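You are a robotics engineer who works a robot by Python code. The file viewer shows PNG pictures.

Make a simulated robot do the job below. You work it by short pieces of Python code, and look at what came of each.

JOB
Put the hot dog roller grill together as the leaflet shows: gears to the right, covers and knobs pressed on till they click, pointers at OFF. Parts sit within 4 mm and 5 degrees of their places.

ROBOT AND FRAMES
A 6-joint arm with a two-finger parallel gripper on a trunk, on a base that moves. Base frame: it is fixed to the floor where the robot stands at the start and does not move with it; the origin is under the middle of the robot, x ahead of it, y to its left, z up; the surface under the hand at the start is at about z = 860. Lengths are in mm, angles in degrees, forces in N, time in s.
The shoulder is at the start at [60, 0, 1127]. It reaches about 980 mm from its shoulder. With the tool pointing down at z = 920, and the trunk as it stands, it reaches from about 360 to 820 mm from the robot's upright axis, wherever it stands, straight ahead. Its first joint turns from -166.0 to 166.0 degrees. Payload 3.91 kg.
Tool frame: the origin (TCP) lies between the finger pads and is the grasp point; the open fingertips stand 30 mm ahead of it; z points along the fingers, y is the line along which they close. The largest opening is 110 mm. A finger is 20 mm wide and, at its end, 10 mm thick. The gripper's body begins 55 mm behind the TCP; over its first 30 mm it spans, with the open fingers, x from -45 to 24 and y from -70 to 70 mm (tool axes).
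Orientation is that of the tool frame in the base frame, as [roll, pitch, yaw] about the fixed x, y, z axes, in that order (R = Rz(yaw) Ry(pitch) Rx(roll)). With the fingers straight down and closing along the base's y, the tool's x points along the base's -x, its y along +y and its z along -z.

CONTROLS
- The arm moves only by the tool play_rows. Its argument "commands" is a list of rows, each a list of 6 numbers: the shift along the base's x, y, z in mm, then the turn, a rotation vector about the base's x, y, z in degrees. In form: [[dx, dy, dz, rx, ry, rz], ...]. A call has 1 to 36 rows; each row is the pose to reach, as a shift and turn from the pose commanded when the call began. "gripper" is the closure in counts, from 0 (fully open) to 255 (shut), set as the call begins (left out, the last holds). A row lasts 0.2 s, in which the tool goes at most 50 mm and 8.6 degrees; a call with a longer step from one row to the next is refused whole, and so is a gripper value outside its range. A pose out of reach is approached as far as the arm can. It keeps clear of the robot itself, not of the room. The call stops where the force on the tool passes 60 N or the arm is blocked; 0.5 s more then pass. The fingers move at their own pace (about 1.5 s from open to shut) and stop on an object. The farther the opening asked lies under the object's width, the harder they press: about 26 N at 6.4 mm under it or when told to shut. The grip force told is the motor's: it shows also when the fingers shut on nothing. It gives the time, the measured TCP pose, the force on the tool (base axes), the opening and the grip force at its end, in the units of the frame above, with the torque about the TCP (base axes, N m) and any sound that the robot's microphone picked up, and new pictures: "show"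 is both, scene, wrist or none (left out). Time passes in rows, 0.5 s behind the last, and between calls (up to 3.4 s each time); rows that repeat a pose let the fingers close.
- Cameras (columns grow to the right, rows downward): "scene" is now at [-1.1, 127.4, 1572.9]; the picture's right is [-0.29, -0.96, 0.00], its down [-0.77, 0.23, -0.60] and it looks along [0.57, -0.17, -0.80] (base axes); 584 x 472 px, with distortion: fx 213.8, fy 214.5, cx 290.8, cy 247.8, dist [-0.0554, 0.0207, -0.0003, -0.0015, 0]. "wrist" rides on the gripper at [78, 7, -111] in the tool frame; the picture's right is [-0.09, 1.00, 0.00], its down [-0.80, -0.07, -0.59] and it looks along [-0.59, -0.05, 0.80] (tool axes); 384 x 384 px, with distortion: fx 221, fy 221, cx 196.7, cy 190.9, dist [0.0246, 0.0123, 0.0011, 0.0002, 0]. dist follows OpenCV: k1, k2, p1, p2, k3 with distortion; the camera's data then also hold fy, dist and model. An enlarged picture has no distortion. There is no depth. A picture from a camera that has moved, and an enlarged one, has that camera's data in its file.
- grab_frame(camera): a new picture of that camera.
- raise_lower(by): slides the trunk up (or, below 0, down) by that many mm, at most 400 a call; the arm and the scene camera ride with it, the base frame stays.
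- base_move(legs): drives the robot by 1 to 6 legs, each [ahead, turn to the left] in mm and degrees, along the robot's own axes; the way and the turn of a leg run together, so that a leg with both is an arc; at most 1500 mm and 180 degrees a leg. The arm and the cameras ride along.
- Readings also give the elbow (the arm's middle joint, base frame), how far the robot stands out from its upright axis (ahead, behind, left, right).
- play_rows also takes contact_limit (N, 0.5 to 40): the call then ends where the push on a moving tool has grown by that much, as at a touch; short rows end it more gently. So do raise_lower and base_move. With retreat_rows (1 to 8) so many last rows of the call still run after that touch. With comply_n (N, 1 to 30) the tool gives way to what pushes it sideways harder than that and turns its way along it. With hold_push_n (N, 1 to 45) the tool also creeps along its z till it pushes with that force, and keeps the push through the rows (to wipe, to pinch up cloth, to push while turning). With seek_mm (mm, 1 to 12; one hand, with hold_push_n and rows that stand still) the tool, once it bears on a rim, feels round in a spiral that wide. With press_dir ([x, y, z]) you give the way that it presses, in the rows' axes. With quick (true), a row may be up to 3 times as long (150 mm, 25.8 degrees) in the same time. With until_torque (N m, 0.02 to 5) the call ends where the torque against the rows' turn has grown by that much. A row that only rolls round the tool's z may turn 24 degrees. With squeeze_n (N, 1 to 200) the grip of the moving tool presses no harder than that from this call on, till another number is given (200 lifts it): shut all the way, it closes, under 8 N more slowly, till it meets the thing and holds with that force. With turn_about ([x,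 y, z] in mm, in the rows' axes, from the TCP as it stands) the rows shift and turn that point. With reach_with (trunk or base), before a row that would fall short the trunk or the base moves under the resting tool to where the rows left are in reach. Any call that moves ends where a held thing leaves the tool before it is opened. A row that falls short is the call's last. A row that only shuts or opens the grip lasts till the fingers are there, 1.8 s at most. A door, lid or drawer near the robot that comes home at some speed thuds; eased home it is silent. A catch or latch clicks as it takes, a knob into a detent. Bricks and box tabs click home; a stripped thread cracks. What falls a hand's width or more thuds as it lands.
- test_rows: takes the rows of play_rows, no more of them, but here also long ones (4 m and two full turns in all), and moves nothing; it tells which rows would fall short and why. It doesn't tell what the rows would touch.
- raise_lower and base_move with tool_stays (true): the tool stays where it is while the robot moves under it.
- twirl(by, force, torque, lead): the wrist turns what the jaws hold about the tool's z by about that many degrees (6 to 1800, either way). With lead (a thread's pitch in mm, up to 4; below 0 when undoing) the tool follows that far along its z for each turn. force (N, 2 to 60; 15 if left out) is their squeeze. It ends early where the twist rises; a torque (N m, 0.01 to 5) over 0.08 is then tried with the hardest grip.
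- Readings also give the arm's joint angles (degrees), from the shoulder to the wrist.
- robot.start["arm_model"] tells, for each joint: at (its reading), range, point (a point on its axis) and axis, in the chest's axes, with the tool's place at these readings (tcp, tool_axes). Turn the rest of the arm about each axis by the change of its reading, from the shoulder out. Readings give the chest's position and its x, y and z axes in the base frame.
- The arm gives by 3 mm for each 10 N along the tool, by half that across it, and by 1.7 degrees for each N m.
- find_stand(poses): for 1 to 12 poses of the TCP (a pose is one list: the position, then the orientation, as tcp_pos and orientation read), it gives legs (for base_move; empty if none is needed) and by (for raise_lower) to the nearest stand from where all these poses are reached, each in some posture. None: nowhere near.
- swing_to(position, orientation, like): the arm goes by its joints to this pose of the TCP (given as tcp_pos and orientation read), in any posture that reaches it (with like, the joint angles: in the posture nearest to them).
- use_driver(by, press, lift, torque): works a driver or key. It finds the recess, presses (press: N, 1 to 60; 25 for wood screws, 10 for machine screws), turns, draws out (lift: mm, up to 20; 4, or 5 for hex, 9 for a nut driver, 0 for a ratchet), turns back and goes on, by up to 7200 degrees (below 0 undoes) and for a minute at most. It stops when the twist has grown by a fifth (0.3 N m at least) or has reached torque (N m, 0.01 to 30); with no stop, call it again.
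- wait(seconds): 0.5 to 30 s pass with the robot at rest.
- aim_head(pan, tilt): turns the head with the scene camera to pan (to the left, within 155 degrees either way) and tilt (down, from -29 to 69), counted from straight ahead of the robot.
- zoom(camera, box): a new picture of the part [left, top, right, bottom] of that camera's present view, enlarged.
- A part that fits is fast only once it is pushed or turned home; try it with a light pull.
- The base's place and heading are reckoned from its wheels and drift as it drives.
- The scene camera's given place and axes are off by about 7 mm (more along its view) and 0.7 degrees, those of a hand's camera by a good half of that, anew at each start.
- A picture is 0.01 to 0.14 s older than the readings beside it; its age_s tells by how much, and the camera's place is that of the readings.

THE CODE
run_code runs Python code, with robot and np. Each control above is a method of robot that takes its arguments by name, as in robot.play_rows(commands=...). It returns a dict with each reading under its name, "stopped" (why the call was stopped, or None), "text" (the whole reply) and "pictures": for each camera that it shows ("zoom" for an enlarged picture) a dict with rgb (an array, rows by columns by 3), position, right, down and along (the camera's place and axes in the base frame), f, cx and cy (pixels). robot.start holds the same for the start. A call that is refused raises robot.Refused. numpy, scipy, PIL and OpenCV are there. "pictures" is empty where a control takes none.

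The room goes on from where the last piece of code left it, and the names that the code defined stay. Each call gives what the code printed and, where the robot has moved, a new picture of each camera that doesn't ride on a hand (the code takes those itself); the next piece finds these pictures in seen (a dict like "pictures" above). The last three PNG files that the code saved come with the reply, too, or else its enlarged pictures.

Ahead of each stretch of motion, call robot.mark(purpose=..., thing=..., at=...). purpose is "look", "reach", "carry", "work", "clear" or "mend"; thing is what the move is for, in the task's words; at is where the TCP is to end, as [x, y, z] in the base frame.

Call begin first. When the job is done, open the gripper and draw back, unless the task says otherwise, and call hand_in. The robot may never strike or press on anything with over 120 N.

Request:
begin()

```text
The code runs in /workdir/runs/start0.
clock: 0.0
tcp_pos: [369.9, 155.1, 1216.8]
orientation: [-180.0, 0.0, 180.0]
ft_force: [0.9, -0.2, 0.0]
torque: [0.01, -0.01, 0.01]
opening: 109.8
grasp_force: 0.0
joint angles: [-26.7, -6.8, 0.0, 119.4, 0.0, 67.4, 26.7]
elbow: [49.5, -4.3, 1529.8]
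trunk travel left (down, up): [-552.0, 58.0]
robot x, y, heading: [-0.8, 1.8, 0.1]
stands out: [422.0, 260.0, 263.0, 263.0]
chest position: [0.5, -0.0, 1127.5]
chest axes: [[1.0, 0.0, 0.0], [0.0, 1.0, 0.0], [0.0, 0.0, 1.0]]
head pan, tilt: [-16.8, 53.3]
at 0 s; pictures: scene
```

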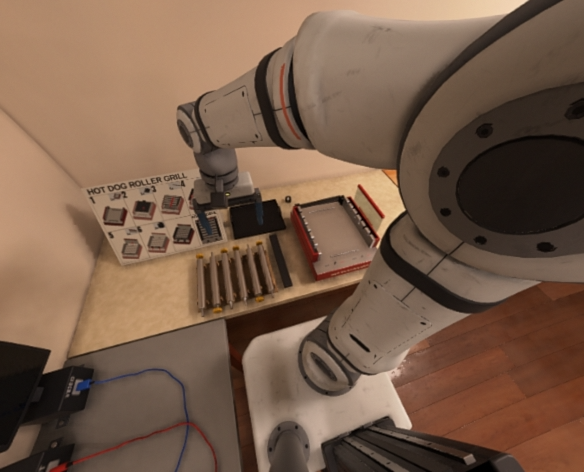

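```python
from PIL import Image
import cv2
print(robot.start.keys())
print(robot.start['arm_model'])
def Z(cam,box,name):
    r=robot.zoom(camera=cam,box=box)
    p=r['pictures']['zoom']
    Image.fromarray(p['rgb']).save(name)
    return p
z1=Z('scene',[80,160,160,240],'a.png')
z2=Z('scene',[150,160,230,240],'b.png')
z3=Z('scene',[100,200,190,290],'c.png')
print({k:(v if k!='rgb' else v.shape) for k,v in z1.items()})
```

```text
dict_keys(['stopped', 'text', 'clock', 'tcp_pos', 'orientation', 'ft_force', 'torque', 'opening', 'grasp_force', 'joint angles', 'elbow', 'trunk travel left (down, up)', 'robot x, y, heading', 'stands out', 'chest position', 'chest axes', 'head pan, tilt', 'pictures', 'arm_model'])
{'at': [-26.7, -6.77, 0.0, 119.38, 0.0, 67.39, 26.7], 'range': [[-164.0, 164.0], [-84.0, 118.0], [0.0, 0.0], [2.0, 147.0], [-164.0, 164.0], [-115.0, 115.0], [-172.0, 172.0]], 'point': [[60.0, 0.0, -159.8], [60.0, 0.0, 0.2], [47.3, -6.4, 119.3], [51.4, -4.4, 401.8], [162.0, 51.3, 391.2], [369.5, 155.6, 294.5], [369.5, 155.6, 224.5]], 'axis': [[0.0, 0.0, -1.0], [-0.4493, 0.8934, 0.0], [0.0, 0.0, 0.0], [-0.4493, 0.8934, 0.0], [0.8247, 0.4148, -0.3844], [-0.4493, 0.8934, 0.0], [0.0, 0.0, -1.0]], 'slides': [False, False, False, False, False, False, False], 'tcp': [369.5, 155.6, 89.5], 'tool_axes': [[-1.0, 0.0, 0.0], [0.0, 1.0, 0.0], [0.0, 0.0, -1.0]]}
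{'position': array([-1.1000e+00,  1.2740e+02,  1.5729e+03]), 'right': array([-0.2884, -0.9575,  0.    ]), 'down': array([-0.7681,  0.2313, -0.5971]), 'along': array([ 0.5717, -0.1722, -0.8022]), 'f': 1229.4, 'cx': 1300.0, 'cy': 520.4, 'age_s': 0.027, 'rgb': (475, 584, 3)}
at 0 s; pictures: a.png, b.png, c.png
```

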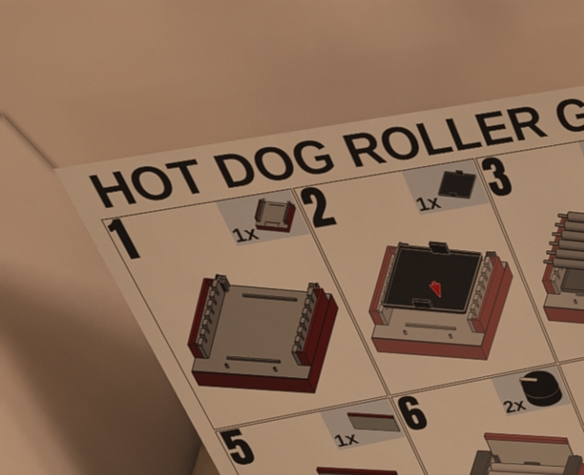

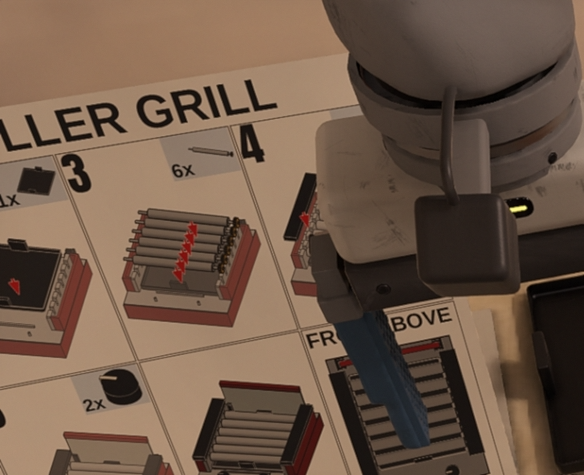

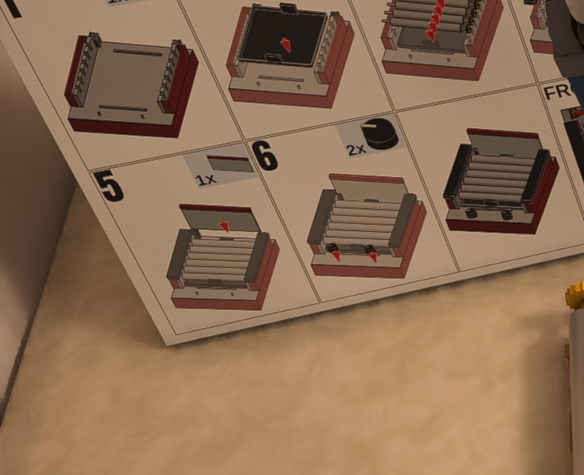

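```python
z1=Z('scene',[185,225,300,325],'a.png')
z2=Z('scene',[280,180,395,290],'b.png')
r=robot.grab_frame(camera='wrist'); w0=r['pictures']['wrist']
Image.fromarray(w0['rgb']).resize((1152,1152),Image.LANCZOS).save('c.png')
print({k:(v if k!='rgb' else v.shape) for k,v in w0.items()})
print({k:(v if k!='rgb' else v.shape) for k,v in robot.start['pictures']['scene'].items()})
```

```text
{'position': array([ 290.7,  161.9, 1327.9]), 'right': array([ 8.830e-02,  9.961e-01, -6.000e-04]), 'down': array([ 0.8011, -0.0707,  0.5944]), 'along': array([ 0.592 , -0.053 , -0.8042]), 'f': 221.0, 'cx': 196.7, 'cy': 190.9, 'fy': 221.0, 'dist': array([0.0246, 0.0123, 0.0011, 0.0002, 0.    ]), 'model': 'radial', 'age_s': 0.035, 'rgb': (384, 384, 3)}
{'position': array([-1.1000e+00,  1.2740e+02,  1.5729e+03]), 'right': array([-0.2884, -0.9575,  0.    ]), 'down': array([-0.7681,  0.2313, -0.5971]), 'along': array([ 0.5717, -0.1722, -0.8022]), 'f': 213.8, 'cx': 290.8, 'cy': 247.8, 'fy': 214.5, 'dist': array([-0.0554,  0.0207, -0.0003, -0.0015,  0.    ]), 'model': 'radial', 'age_s': 0.027, 'rgb': (472, 584, 3)}
at 0 s; pictures: a.png, b.png, c.png
```

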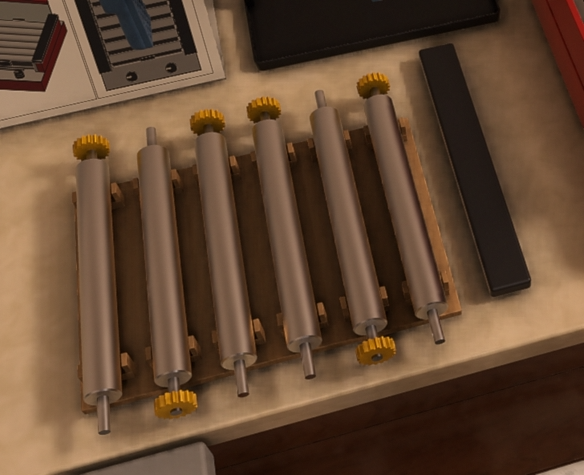

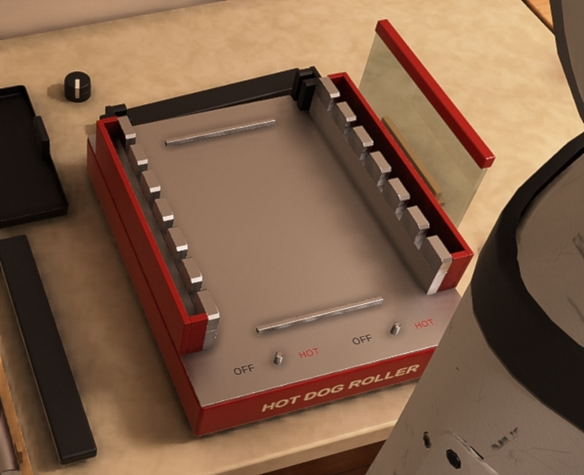

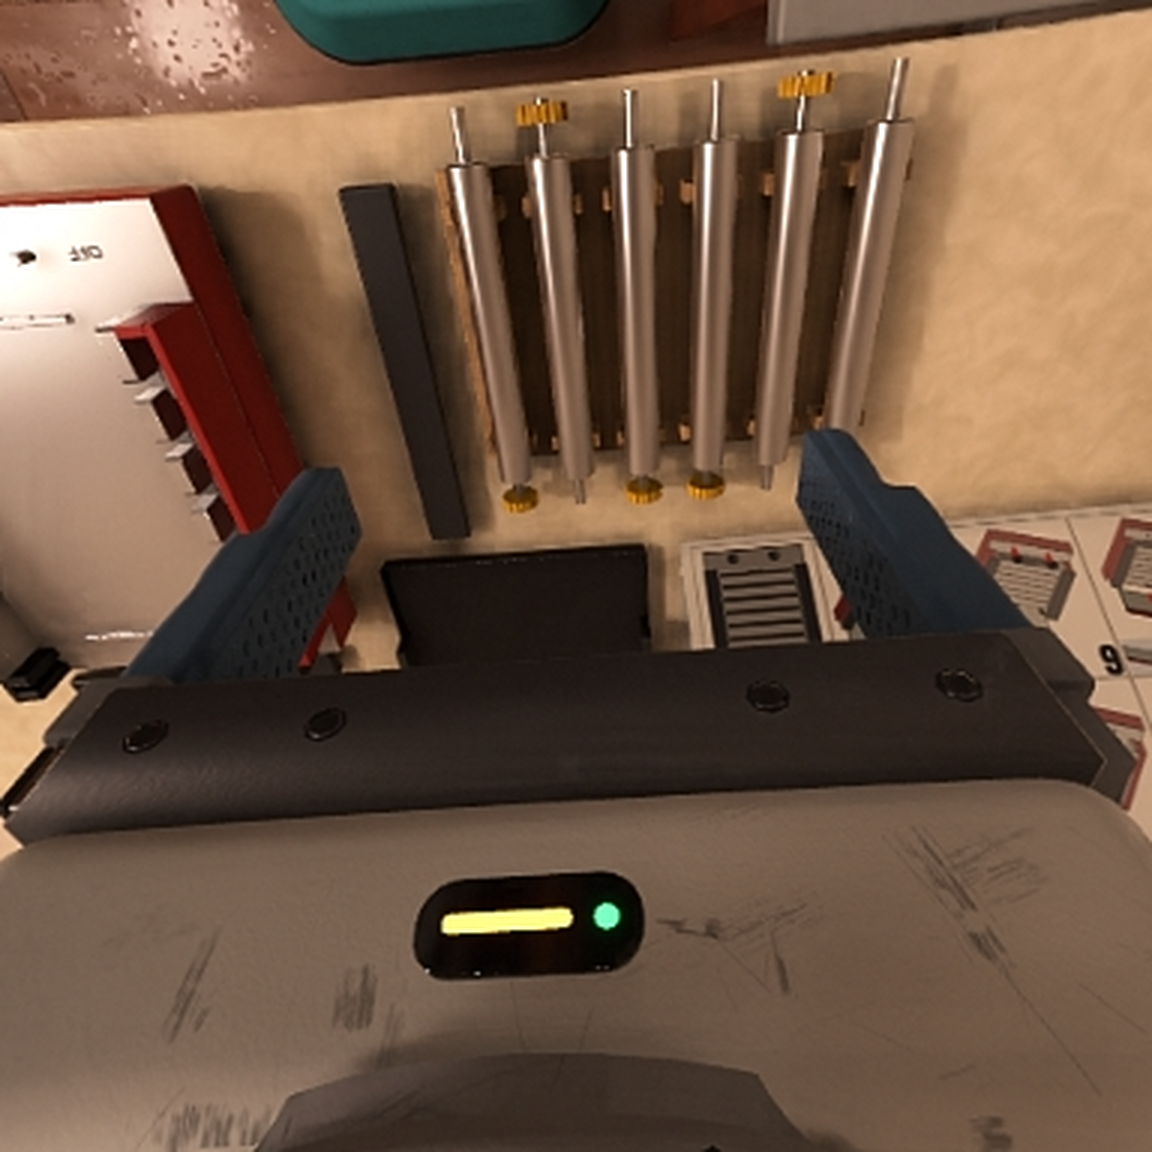

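```python
def Z(cam,box,name,s=2):
    r=robot.zoom(camera=cam,box=box)
    p=r['pictures']['zoom']
    im=Image.fromarray(p['rgb'])
    if name: im.resize((int(im.width*s),int(im.height*s)),Image.LANCZOS).save(name)
    return p
zA=Z('scene',[215,175,312,254],'a.png')
zB=Z('scene',[320,160,417,239],'b.png')
zC=Z('scene',[140,185,237,264],'c.png')
```

```text
at 0 s; pictures: a.png, b.png, c.png
```

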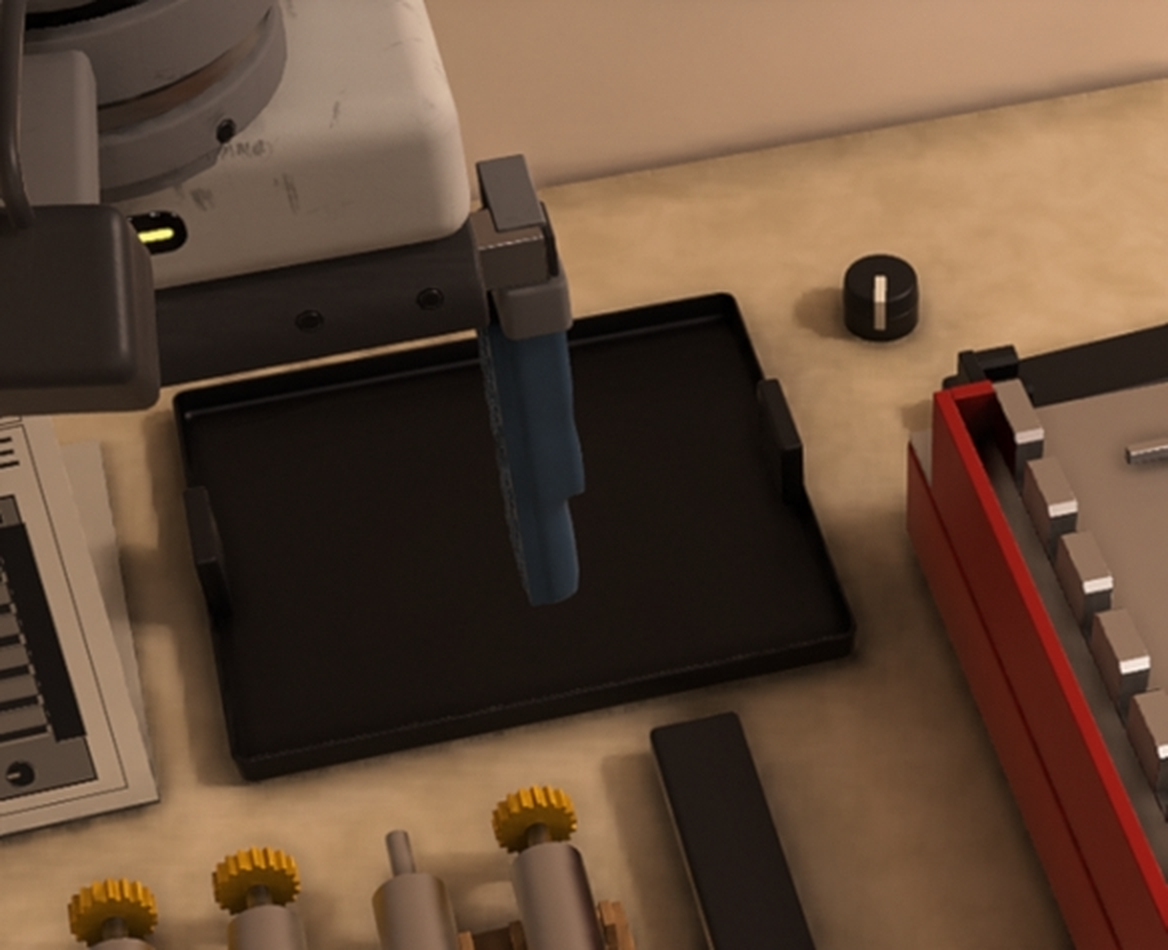

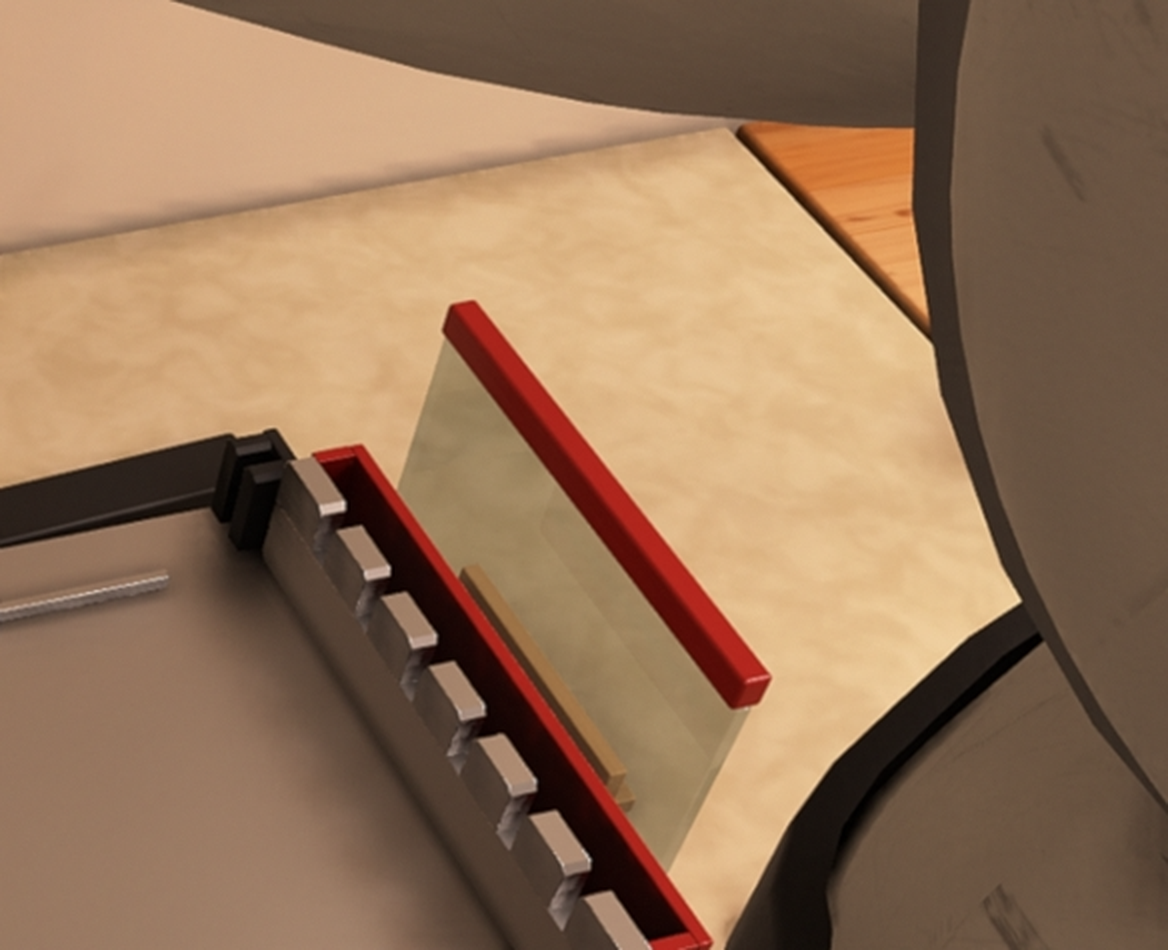

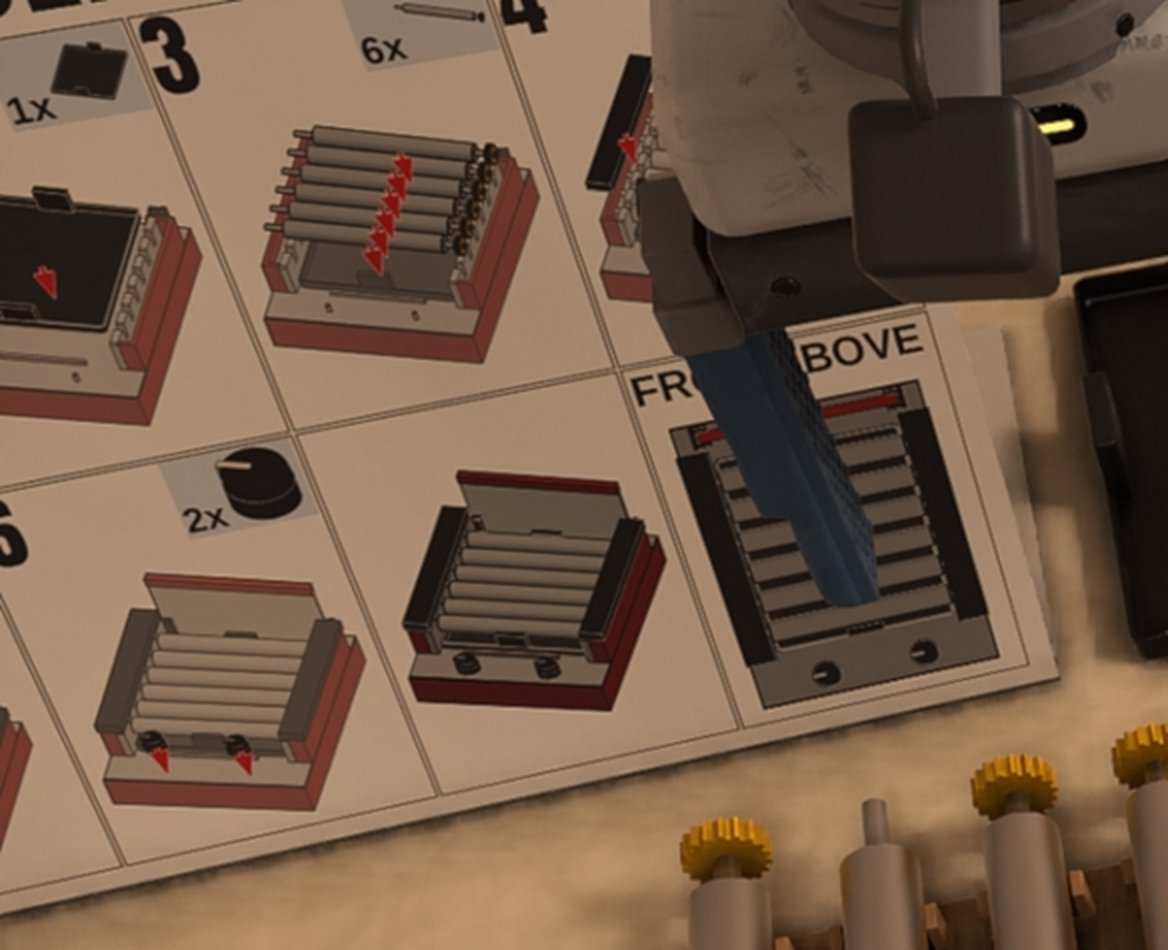

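```python
zD=Z('scene',[282,180,372,253],'a.png')
zE=Z('scene',[298,218,388,291],'b.png')
zF=Z('scene',[150,130,330,276],'c.png')
```

```text
at 0 s; pictures: a.png, b.png, c.png
```

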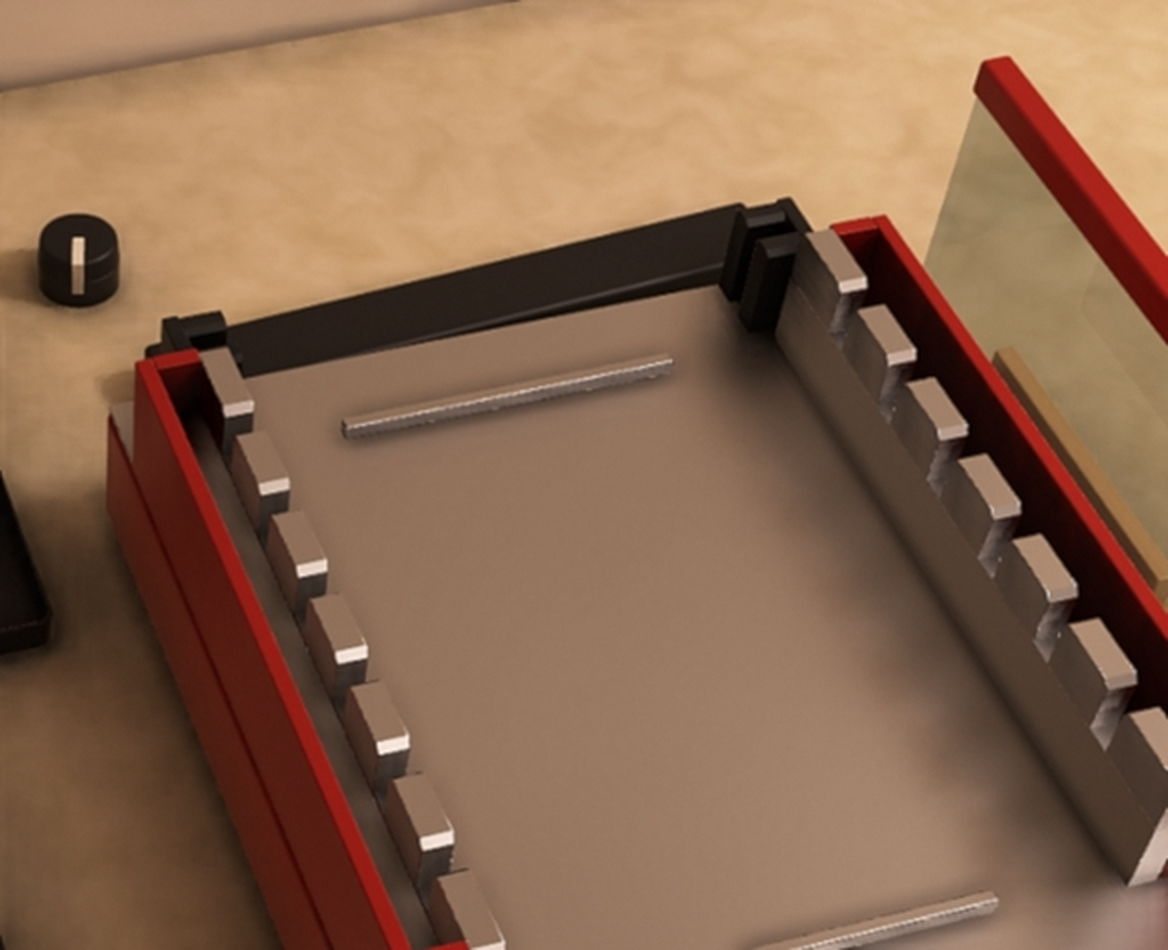

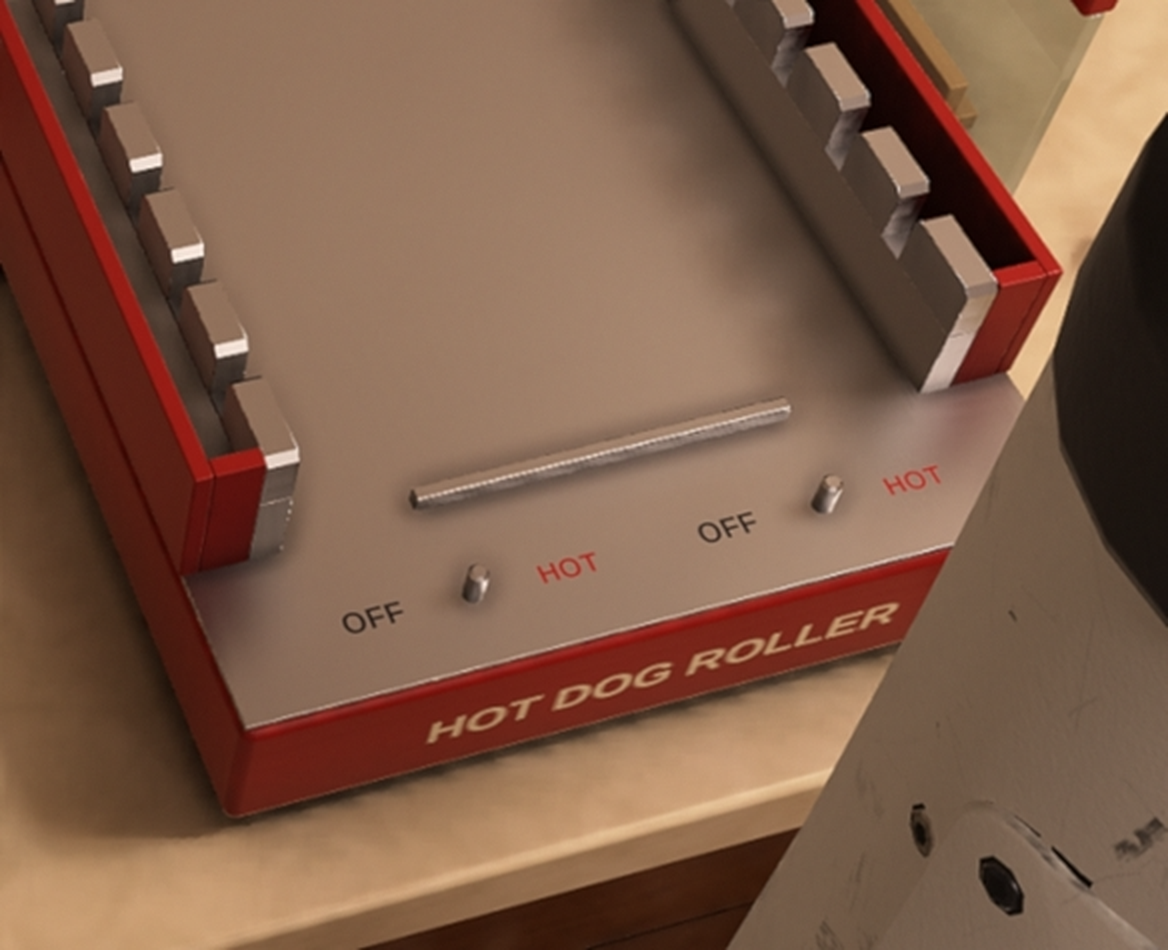

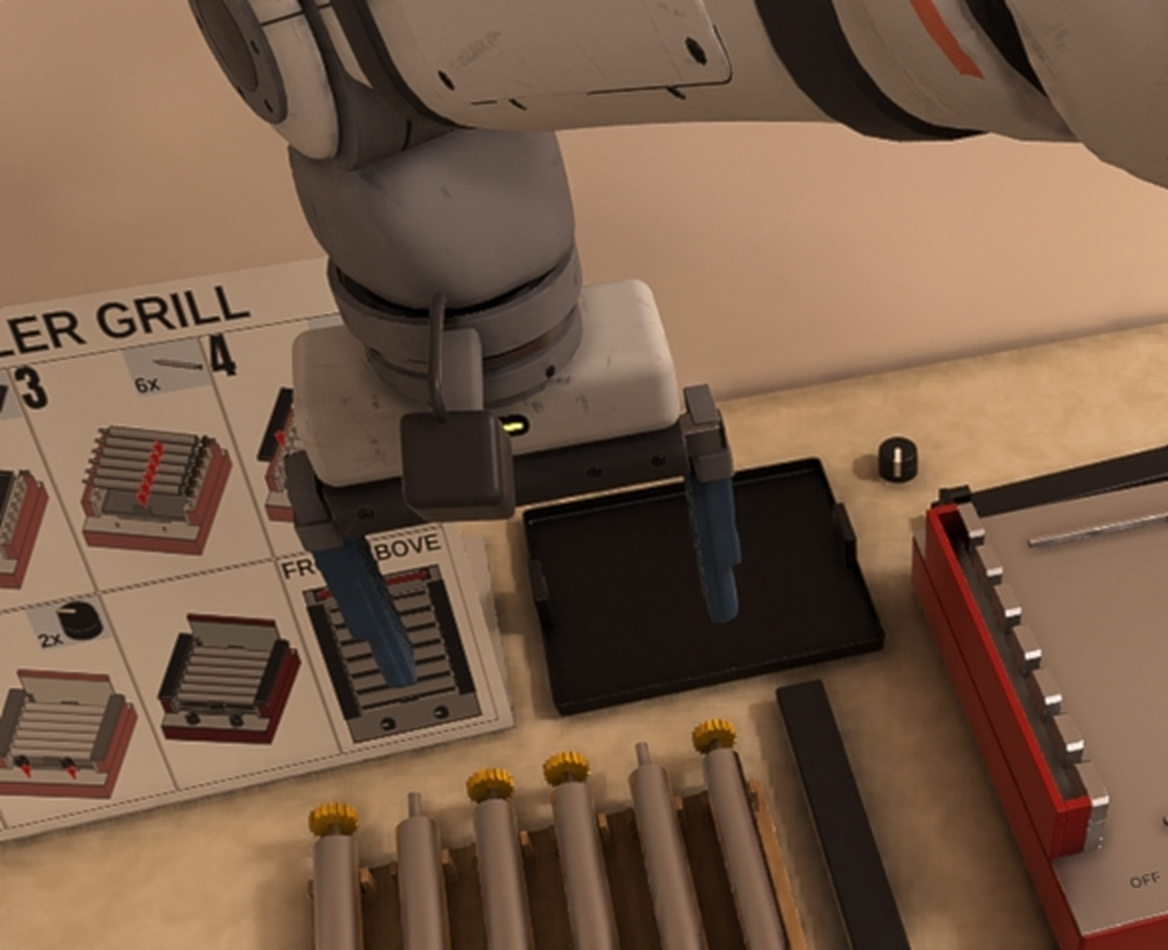

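```python
from scipy.spatial.transform import Rotation as Rot
np.set_printoptions(precision=1,suppress=True,linewidth=150)
def ray(p,u,v,s=2):
    u=(u+.5)/s-.5; v=(v+.5)/s-.5
    if 'dist' in p:
        K=np.array([[p['f'],0,p['cx']],[0,p.get('fy',p['f']),p['cy']],[0,0,1]])
        x,y=cv2.undistortPoints(np.array([[[u,v]]],float),K,np.array(p['dist']))[0,0]
    else:
        x=(u-p['cx'])/p['f']; y=(v-p['cy'])/p['f']
    d=np.array(p['along'])+x*np.array(p['right'])+y*np.array(p['down'])
    return np.array(p['position'],float),d/np.linalg.norm(d)
def onz(p,u,v,z,s=2):
    o,d=ray(p,u,v,s); return o+d*(z-o[2])/d[2]
def proj(p,X,s=2):
    X=np.atleast_2d(X)-np.array(p['position'])
    c=np.stack([X@p['right'],X@p['down'],X@p['along']],1)
    x=c[:,0]/c[:,2];y=c[:,1]/c[:,2]
    if 'dist' in p:
        k1,k2,p1,p2,k3=p['dist'];r2=x*x+y*y;g=1+k1*r2+k2*r2*r2+k3*r2**3
        x,y=x*g+2*p1*x*y+p2*(r2+2*x*x),y*g+p1*(r2+2*y*y)+2*p2*x*y
    u=p['f']*x+p['cx'];v=p.get('fy',p['f'])*y+p['cy']
    return np.stack([(u+.5)*s-.5,(v+.5)*s-.5],1)
def tri(rays):
    A=np.zeros((3,3));b=np.zeros(3)
    for o,d in rays:
        M=np.eye(3)-np.outer(d,d);A+=M;b+=M@o
    X=np.linalg.solve(A,b)
    return X,[round(float(np.linalg.norm(np.cross(X-o,d))),1) for o,d in rays]
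print('tray',[onz(zA,*q,872) for q in [(175,393),(730,293),(855,630),(240,765)]])
print('knob',onz(zA,880,280,878))
print('grill bottom FL',onz(zE,230,817,860))
print('grill top FL',onz(zE,246,728,900))
wA=Z('wrist',[0,40,128,168],'a.png',2.5)
wB=Z('wrist',[100,10,228,138],'b.png',2.5)
wC=Z('wrist',[110,110,238,238],'c.png',2.5)
print(wA['rgb'].shape,wA['f'])
```

```text
tray [array([813. , 189.9, 872. ]), array([807.3, -37. , 872. ]), array([612.7, -35. , 872. ]), array([613.8, 191.3, 872. ])]
knob [790.4 -96.7 878. ]
grill bottom FL [330.8 -70.6 860. ]
grill top FL [337.1 -73.7 900. ]
(384, 384, 3) 672.3
at 0 s; pictures: a.png, b.png, c.png
```

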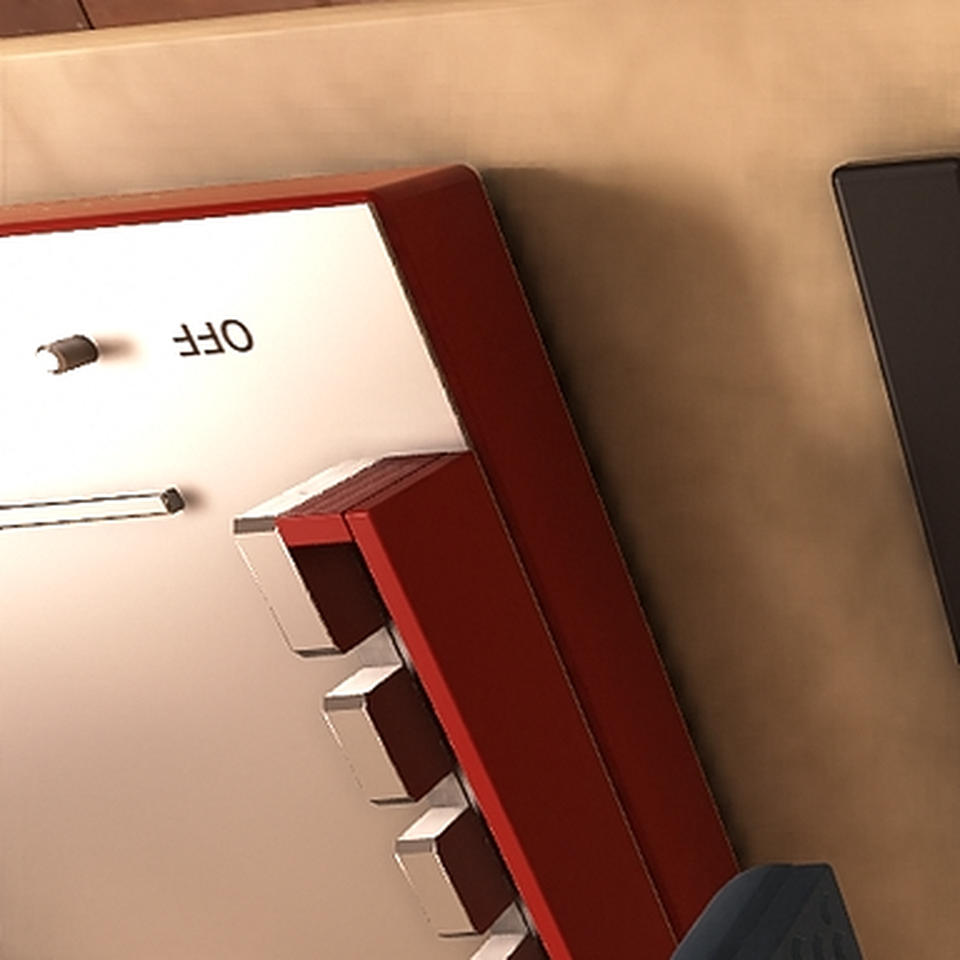

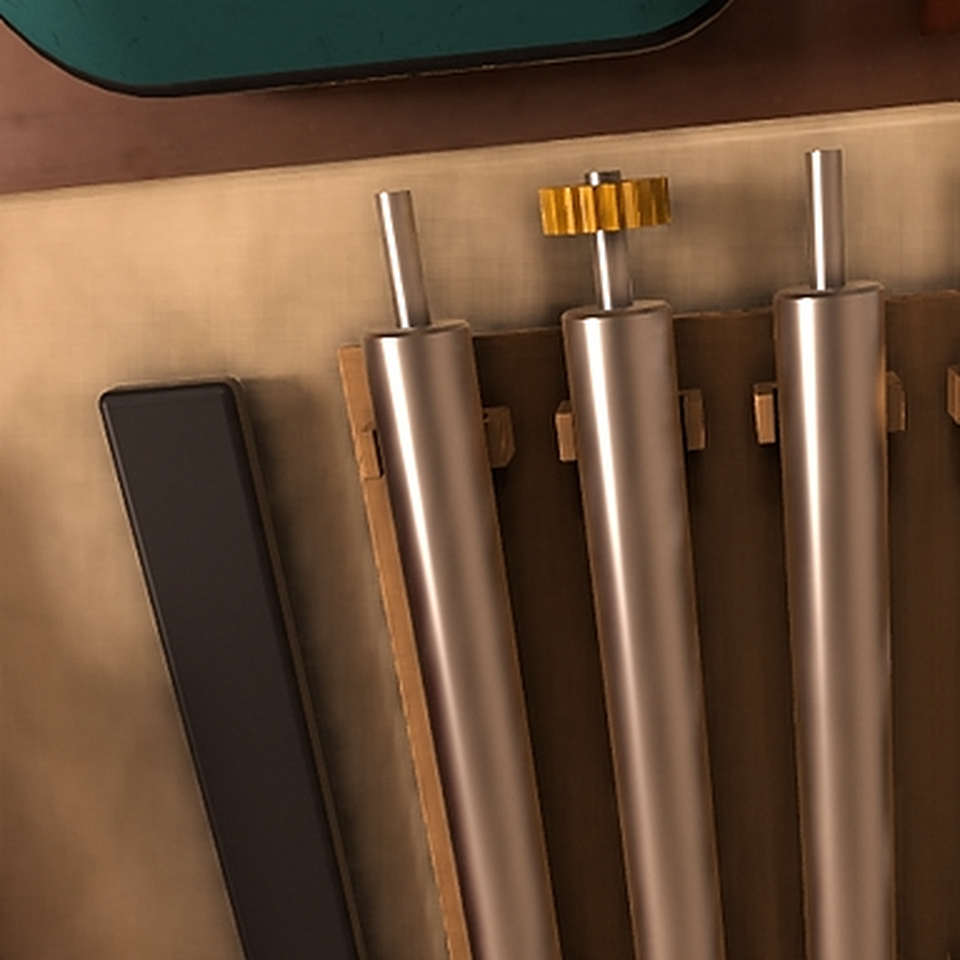

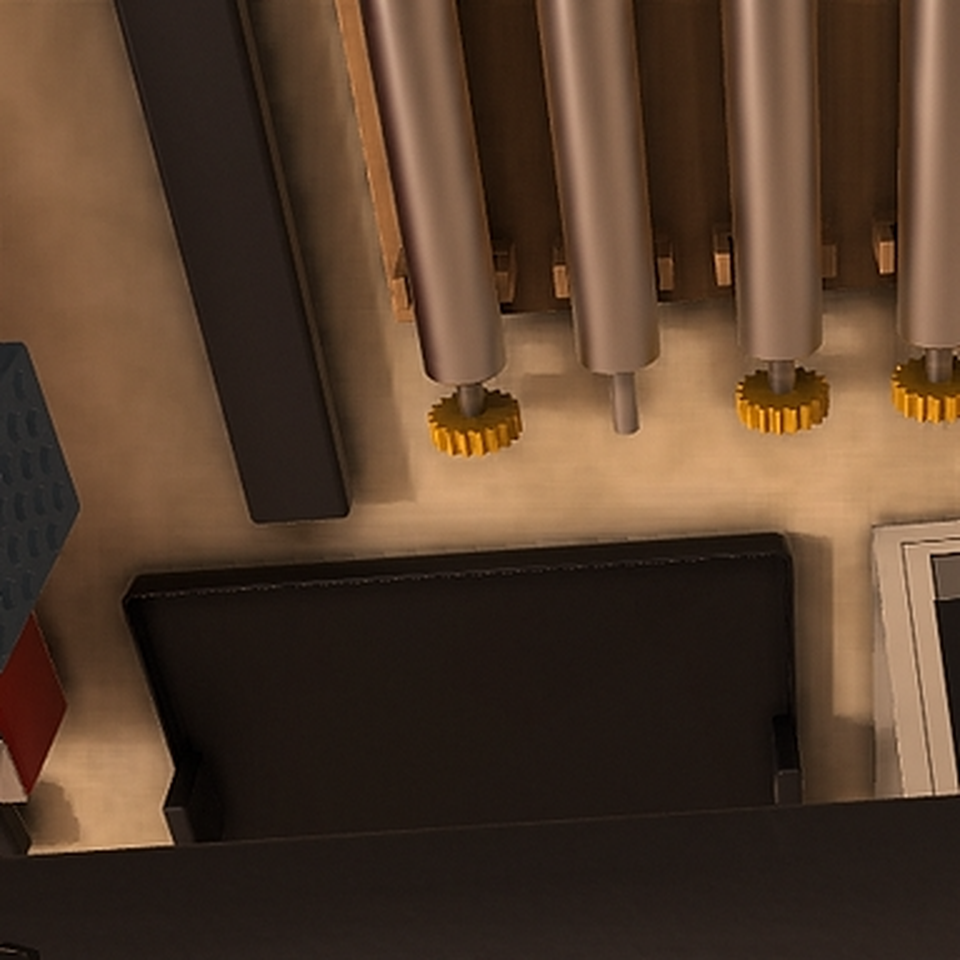

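```python
import time
def tiles(cam,boxes):
    out=[]
    for b in boxes:
        out.append(robot.zoom(camera=cam,box=[int(v) for v in b])['pictures']['zoom'])
    return out
def grid(x0,y0,x1,y1,w,h):
    nx=int(np.ceil((x1-x0-8)/(w-8)));ny=int(np.ceil((y1-y0-8)/(h-8)))
    return [[x,y,x+w,y+h] for y in np.linspace(y0,y1-h,ny) for x in np.linspace(x0,x1-w,nx)]
def mosaic(ts,f):
    # one big pinhole picture
    xs=[];ys=[]
    for t in ts:
        h,w=t['rgb'].shape[:2]
        xs+=[(0-t['cx'])/t['f'],(w-1-t['cx'])/t['f']];ys+=[(0-t['cy'])/t['f'],(h-1-t['cy'])/t['f']]
    cx=-min(xs)*f;cy=-min(ys)*f;W=int((max(xs)-min(xs))*f)+1;H=int((max(ys)-min(ys))*f)+1
    acc=np.zeros((H,W,3),np.float32);wt=np.zeros((H,W),np.float32)
    for t in ts:
        k=f/t['f'];h,w=t['rgb'].shape[:2]
        M=np.array([[k,0,cx-k*t['cx']],[0,k,cy-k*t['cy']]])
        ww=np.minimum.outer(np.minimum(np.arange(h),np.arange(h)[::-1]),np.minimum(np.arange(w),np.arange(w)[::-1])).astype(np.float32)
        ww=np.clip(ww-1,0,30)
        wi=cv2.warpAffine(ww,M,(W,H))
        acc+=cv2.warpAffine(t['rgb'].astype(np.float32),M,(W,H),flags=cv2.INTER_CUBIC)*wi[...,None];wt+=wi
    m={k:np.array(ts[0][k],float) for k in ['position','right','down','along']}
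    m.update(f=f,cx=cx,cy=cy,rgb=np.clip(acc/np.maximum(wt,1e-6)[...,None],0,255).astype(np.uint8))
    return m
t0=time.time()
S0=mosaic(tiles('scene',grid(80,165,405,325,97,79)),1280)
W0=mosaic(tiles('wrist',grid(0,0,384,240,96,96)),880)
print(time.time()-t0,S0['rgb'].shape,W0['rgb'].shape)
Image.fromarray(S0['rgb']).save('a.png');Image.fromarray(W0['rgb']).save('b.png')
W0['tcp']=np.array(robot.start['tcp_pos']);W0['ori']=np.array(robot.start['orientation'])
print(repr(W0['tcp']),W0['ori'])
```

```text
10.216012239456177 (999, 2004, 3) (945, 1501, 3)
array([ 369.9,  155.1, 1216.8]) [-180.    0.  180.]
at 0 s; pictures: b.png
```

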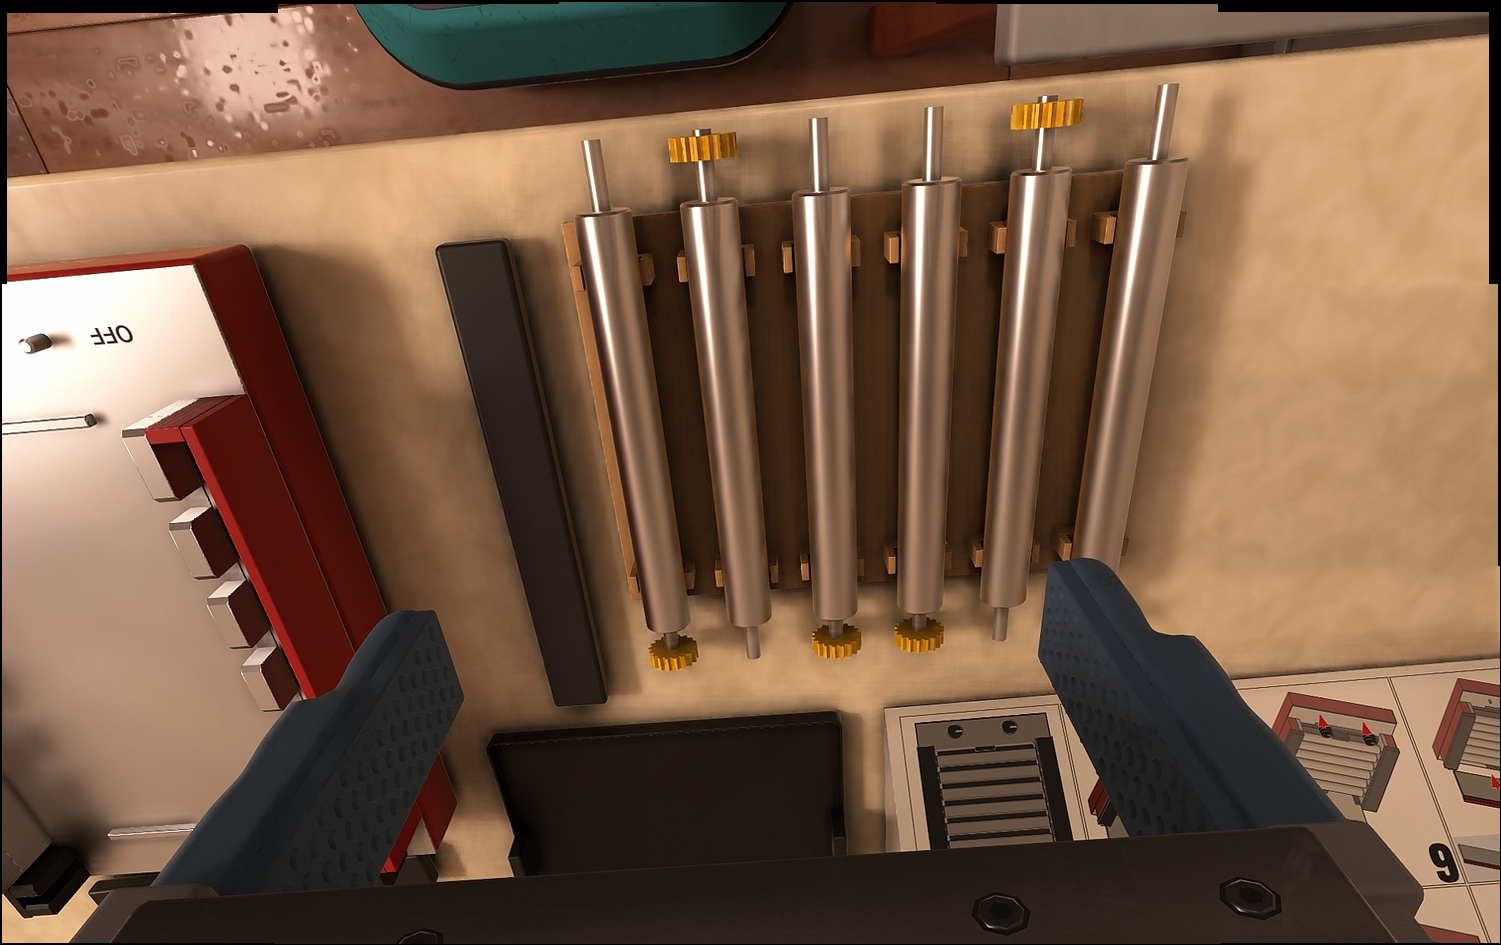

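View /workdir/runs/start0/a.png

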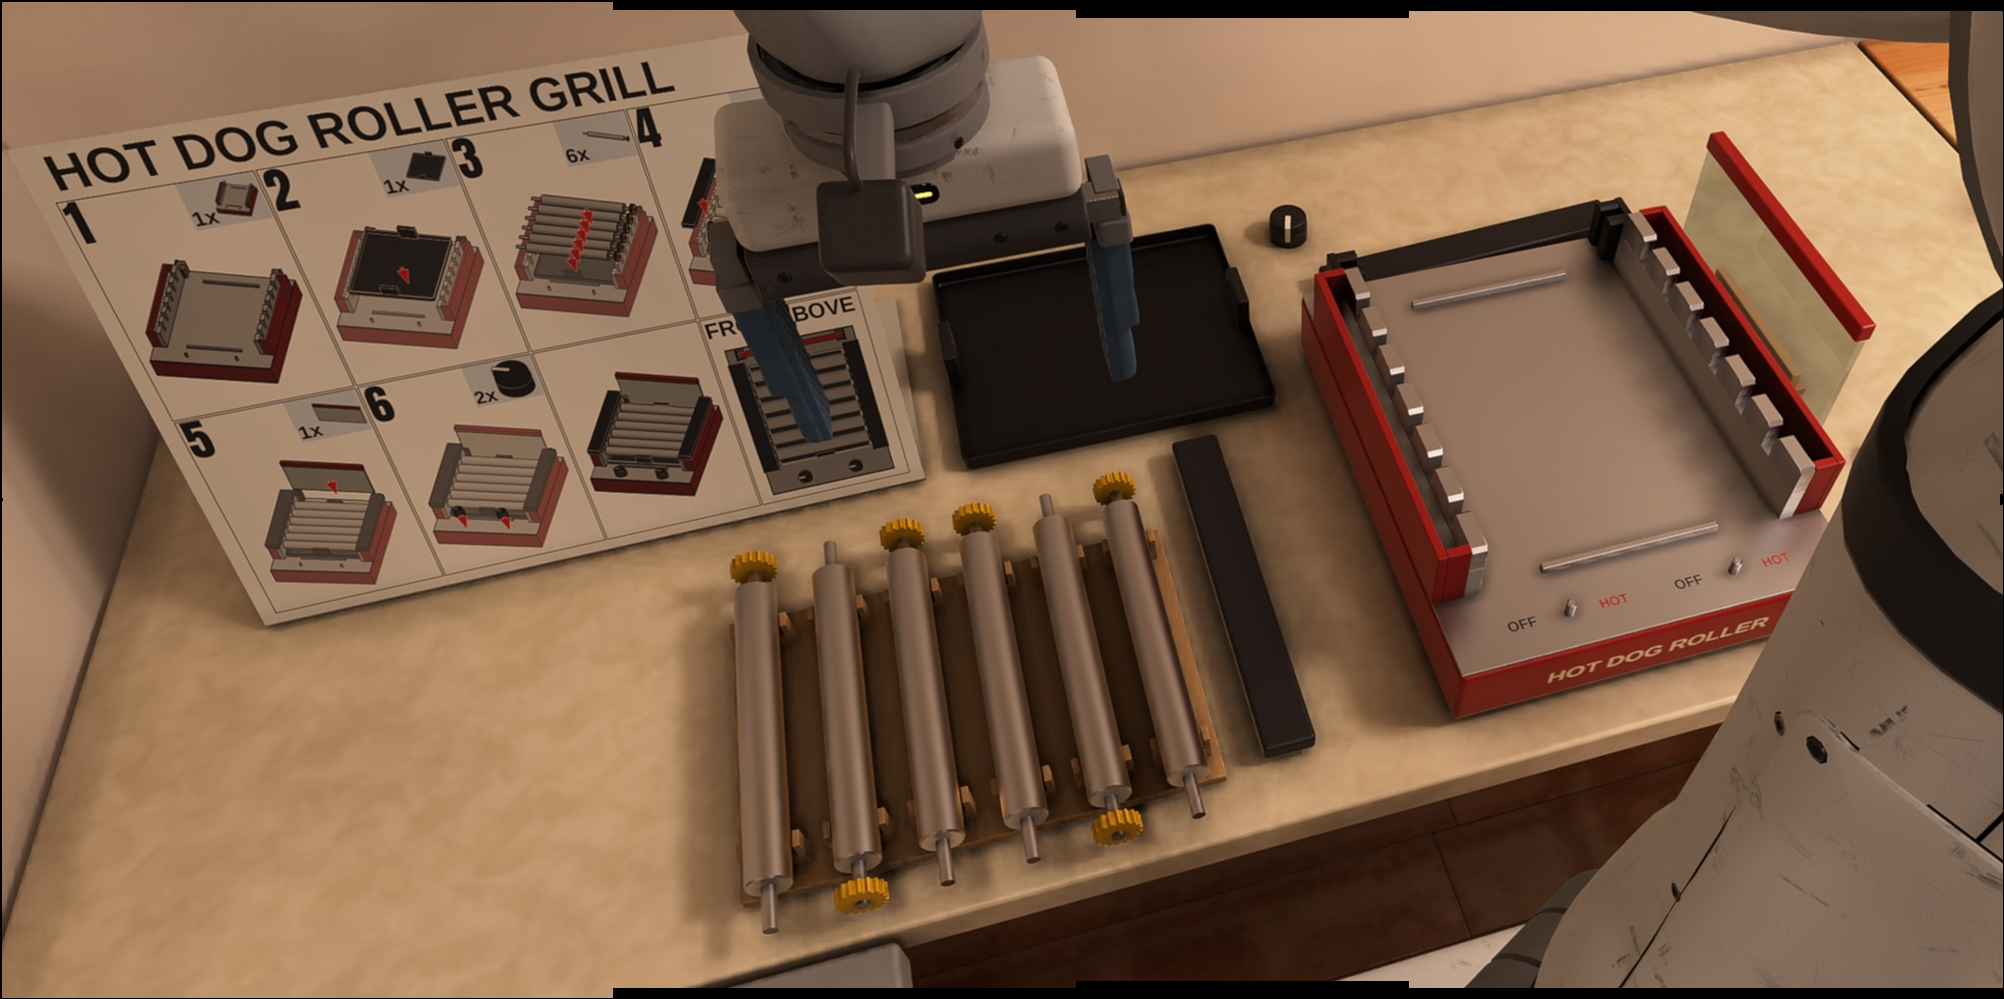

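```python
k=2000/2004
pts={
'grillFLtop':(ray(zE,246,728),ray(wA,371,203,2.5)),
'grillFLbot':(ray(zE,230,817),ray(wA,470,166,2.5)),
'shaftL':(ray(zE,478,572),ray(wA,48,360,2.5)),
'wall FL top':(ray(zE,196,481),ray(wA,371,511,2.5)),
'wall FL bot':(ray(zE,182,576),ray(wA,472,450,2.5)),
'O':(ray(zE,353,623),ray(wA,236,336,2.5)),
'cov nl':(ray(S0,1265,751,k),ray(W0,503,243,1)),
'cov nr':(ray(S0,1314,738,k),ray(W0,437,248,1)),
'cov fl':(ray(S0,1173,443,k),ray(W0,604,703,1)),
'cov fr':(ray(S0,1215,435,k),ray(W0,556,706,1)),
'r6tip':(ray(S0,1199,814,k),ray(W0,591,141,1)),
'r4tip':(ray(S0,1033,858,k),ray(W0,819,119,1)),
'r3tip':(ray(S0,948,881,k),ray(W0,934,108,1)),
'r1tip':(ray(S0,770,930,k),ray(W0,1169,85,1)),
'r5far':(ray(S0,1046,497,k),ray(W0,754,656,1)),
'r2far':(ray(S0,830,544,k),ray(W0,999,638,1)),
'tray nl':(ray(zA,238,762),ray(wC,792,556,2.5)),
'tray nr':(ray(zA,855,630),ray(wC,123,601,2.5)),
'leaf':(ray(zC,1058,678),ray(wC,874,528,2.5)),
}
for n,r in pts.items(): print(n,*tri(r))
```

```text
grillFLtop [321.4 -65.4 934.7] [2.3, 2.3]
grillFLbot [319.6 -65.4 888.8] [3.2, 3.2]
shaftL [ 342.2 -139.1  947.8] [2.3, 2.3]
wall FL top [370.4 -64.4 982.1] [1.5, 1.5]
wall FL bot [369.6 -64.4 937.9] [2.1, 2.1]
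O [ 342.5 -104.3  937.3] [2.5, 2.5]
cov nl [328.9  47.3 889.8] [3.9, 3.9]
cov nr [328.2  17.9 890.6] [3.4, 3.4]
cov fl [549.5  50.  918.7] [2.3, 2.3]
cov fr [552.8  20.7 912.9] [2.0, 2.0]
r6tip [296.6  94.4 900.3] [3.6, 3.6]
r4tip [298.1 186.7 898.2] [4.6, 4.6]
r3tip [299.  232.9 895.6] [5.0, 5.0]
r1tip [300.9 328.1 888.8] [5.9, 5.9]
r5far [523.6 137.5 924.8] [3.2, 3.2]
r2far [540.7 274.6 901.7] [6.0, 6.0]
tray nl [571.8 182.9 923.5] [4.4, 4.4]
tray nr [576.5 -25.9 915.1] [1.4, 1.4]
leaf [569.9 209.7 915.5] [5.9, 5.9]
at 0 s; pictures: none, as the robot has not moved
```

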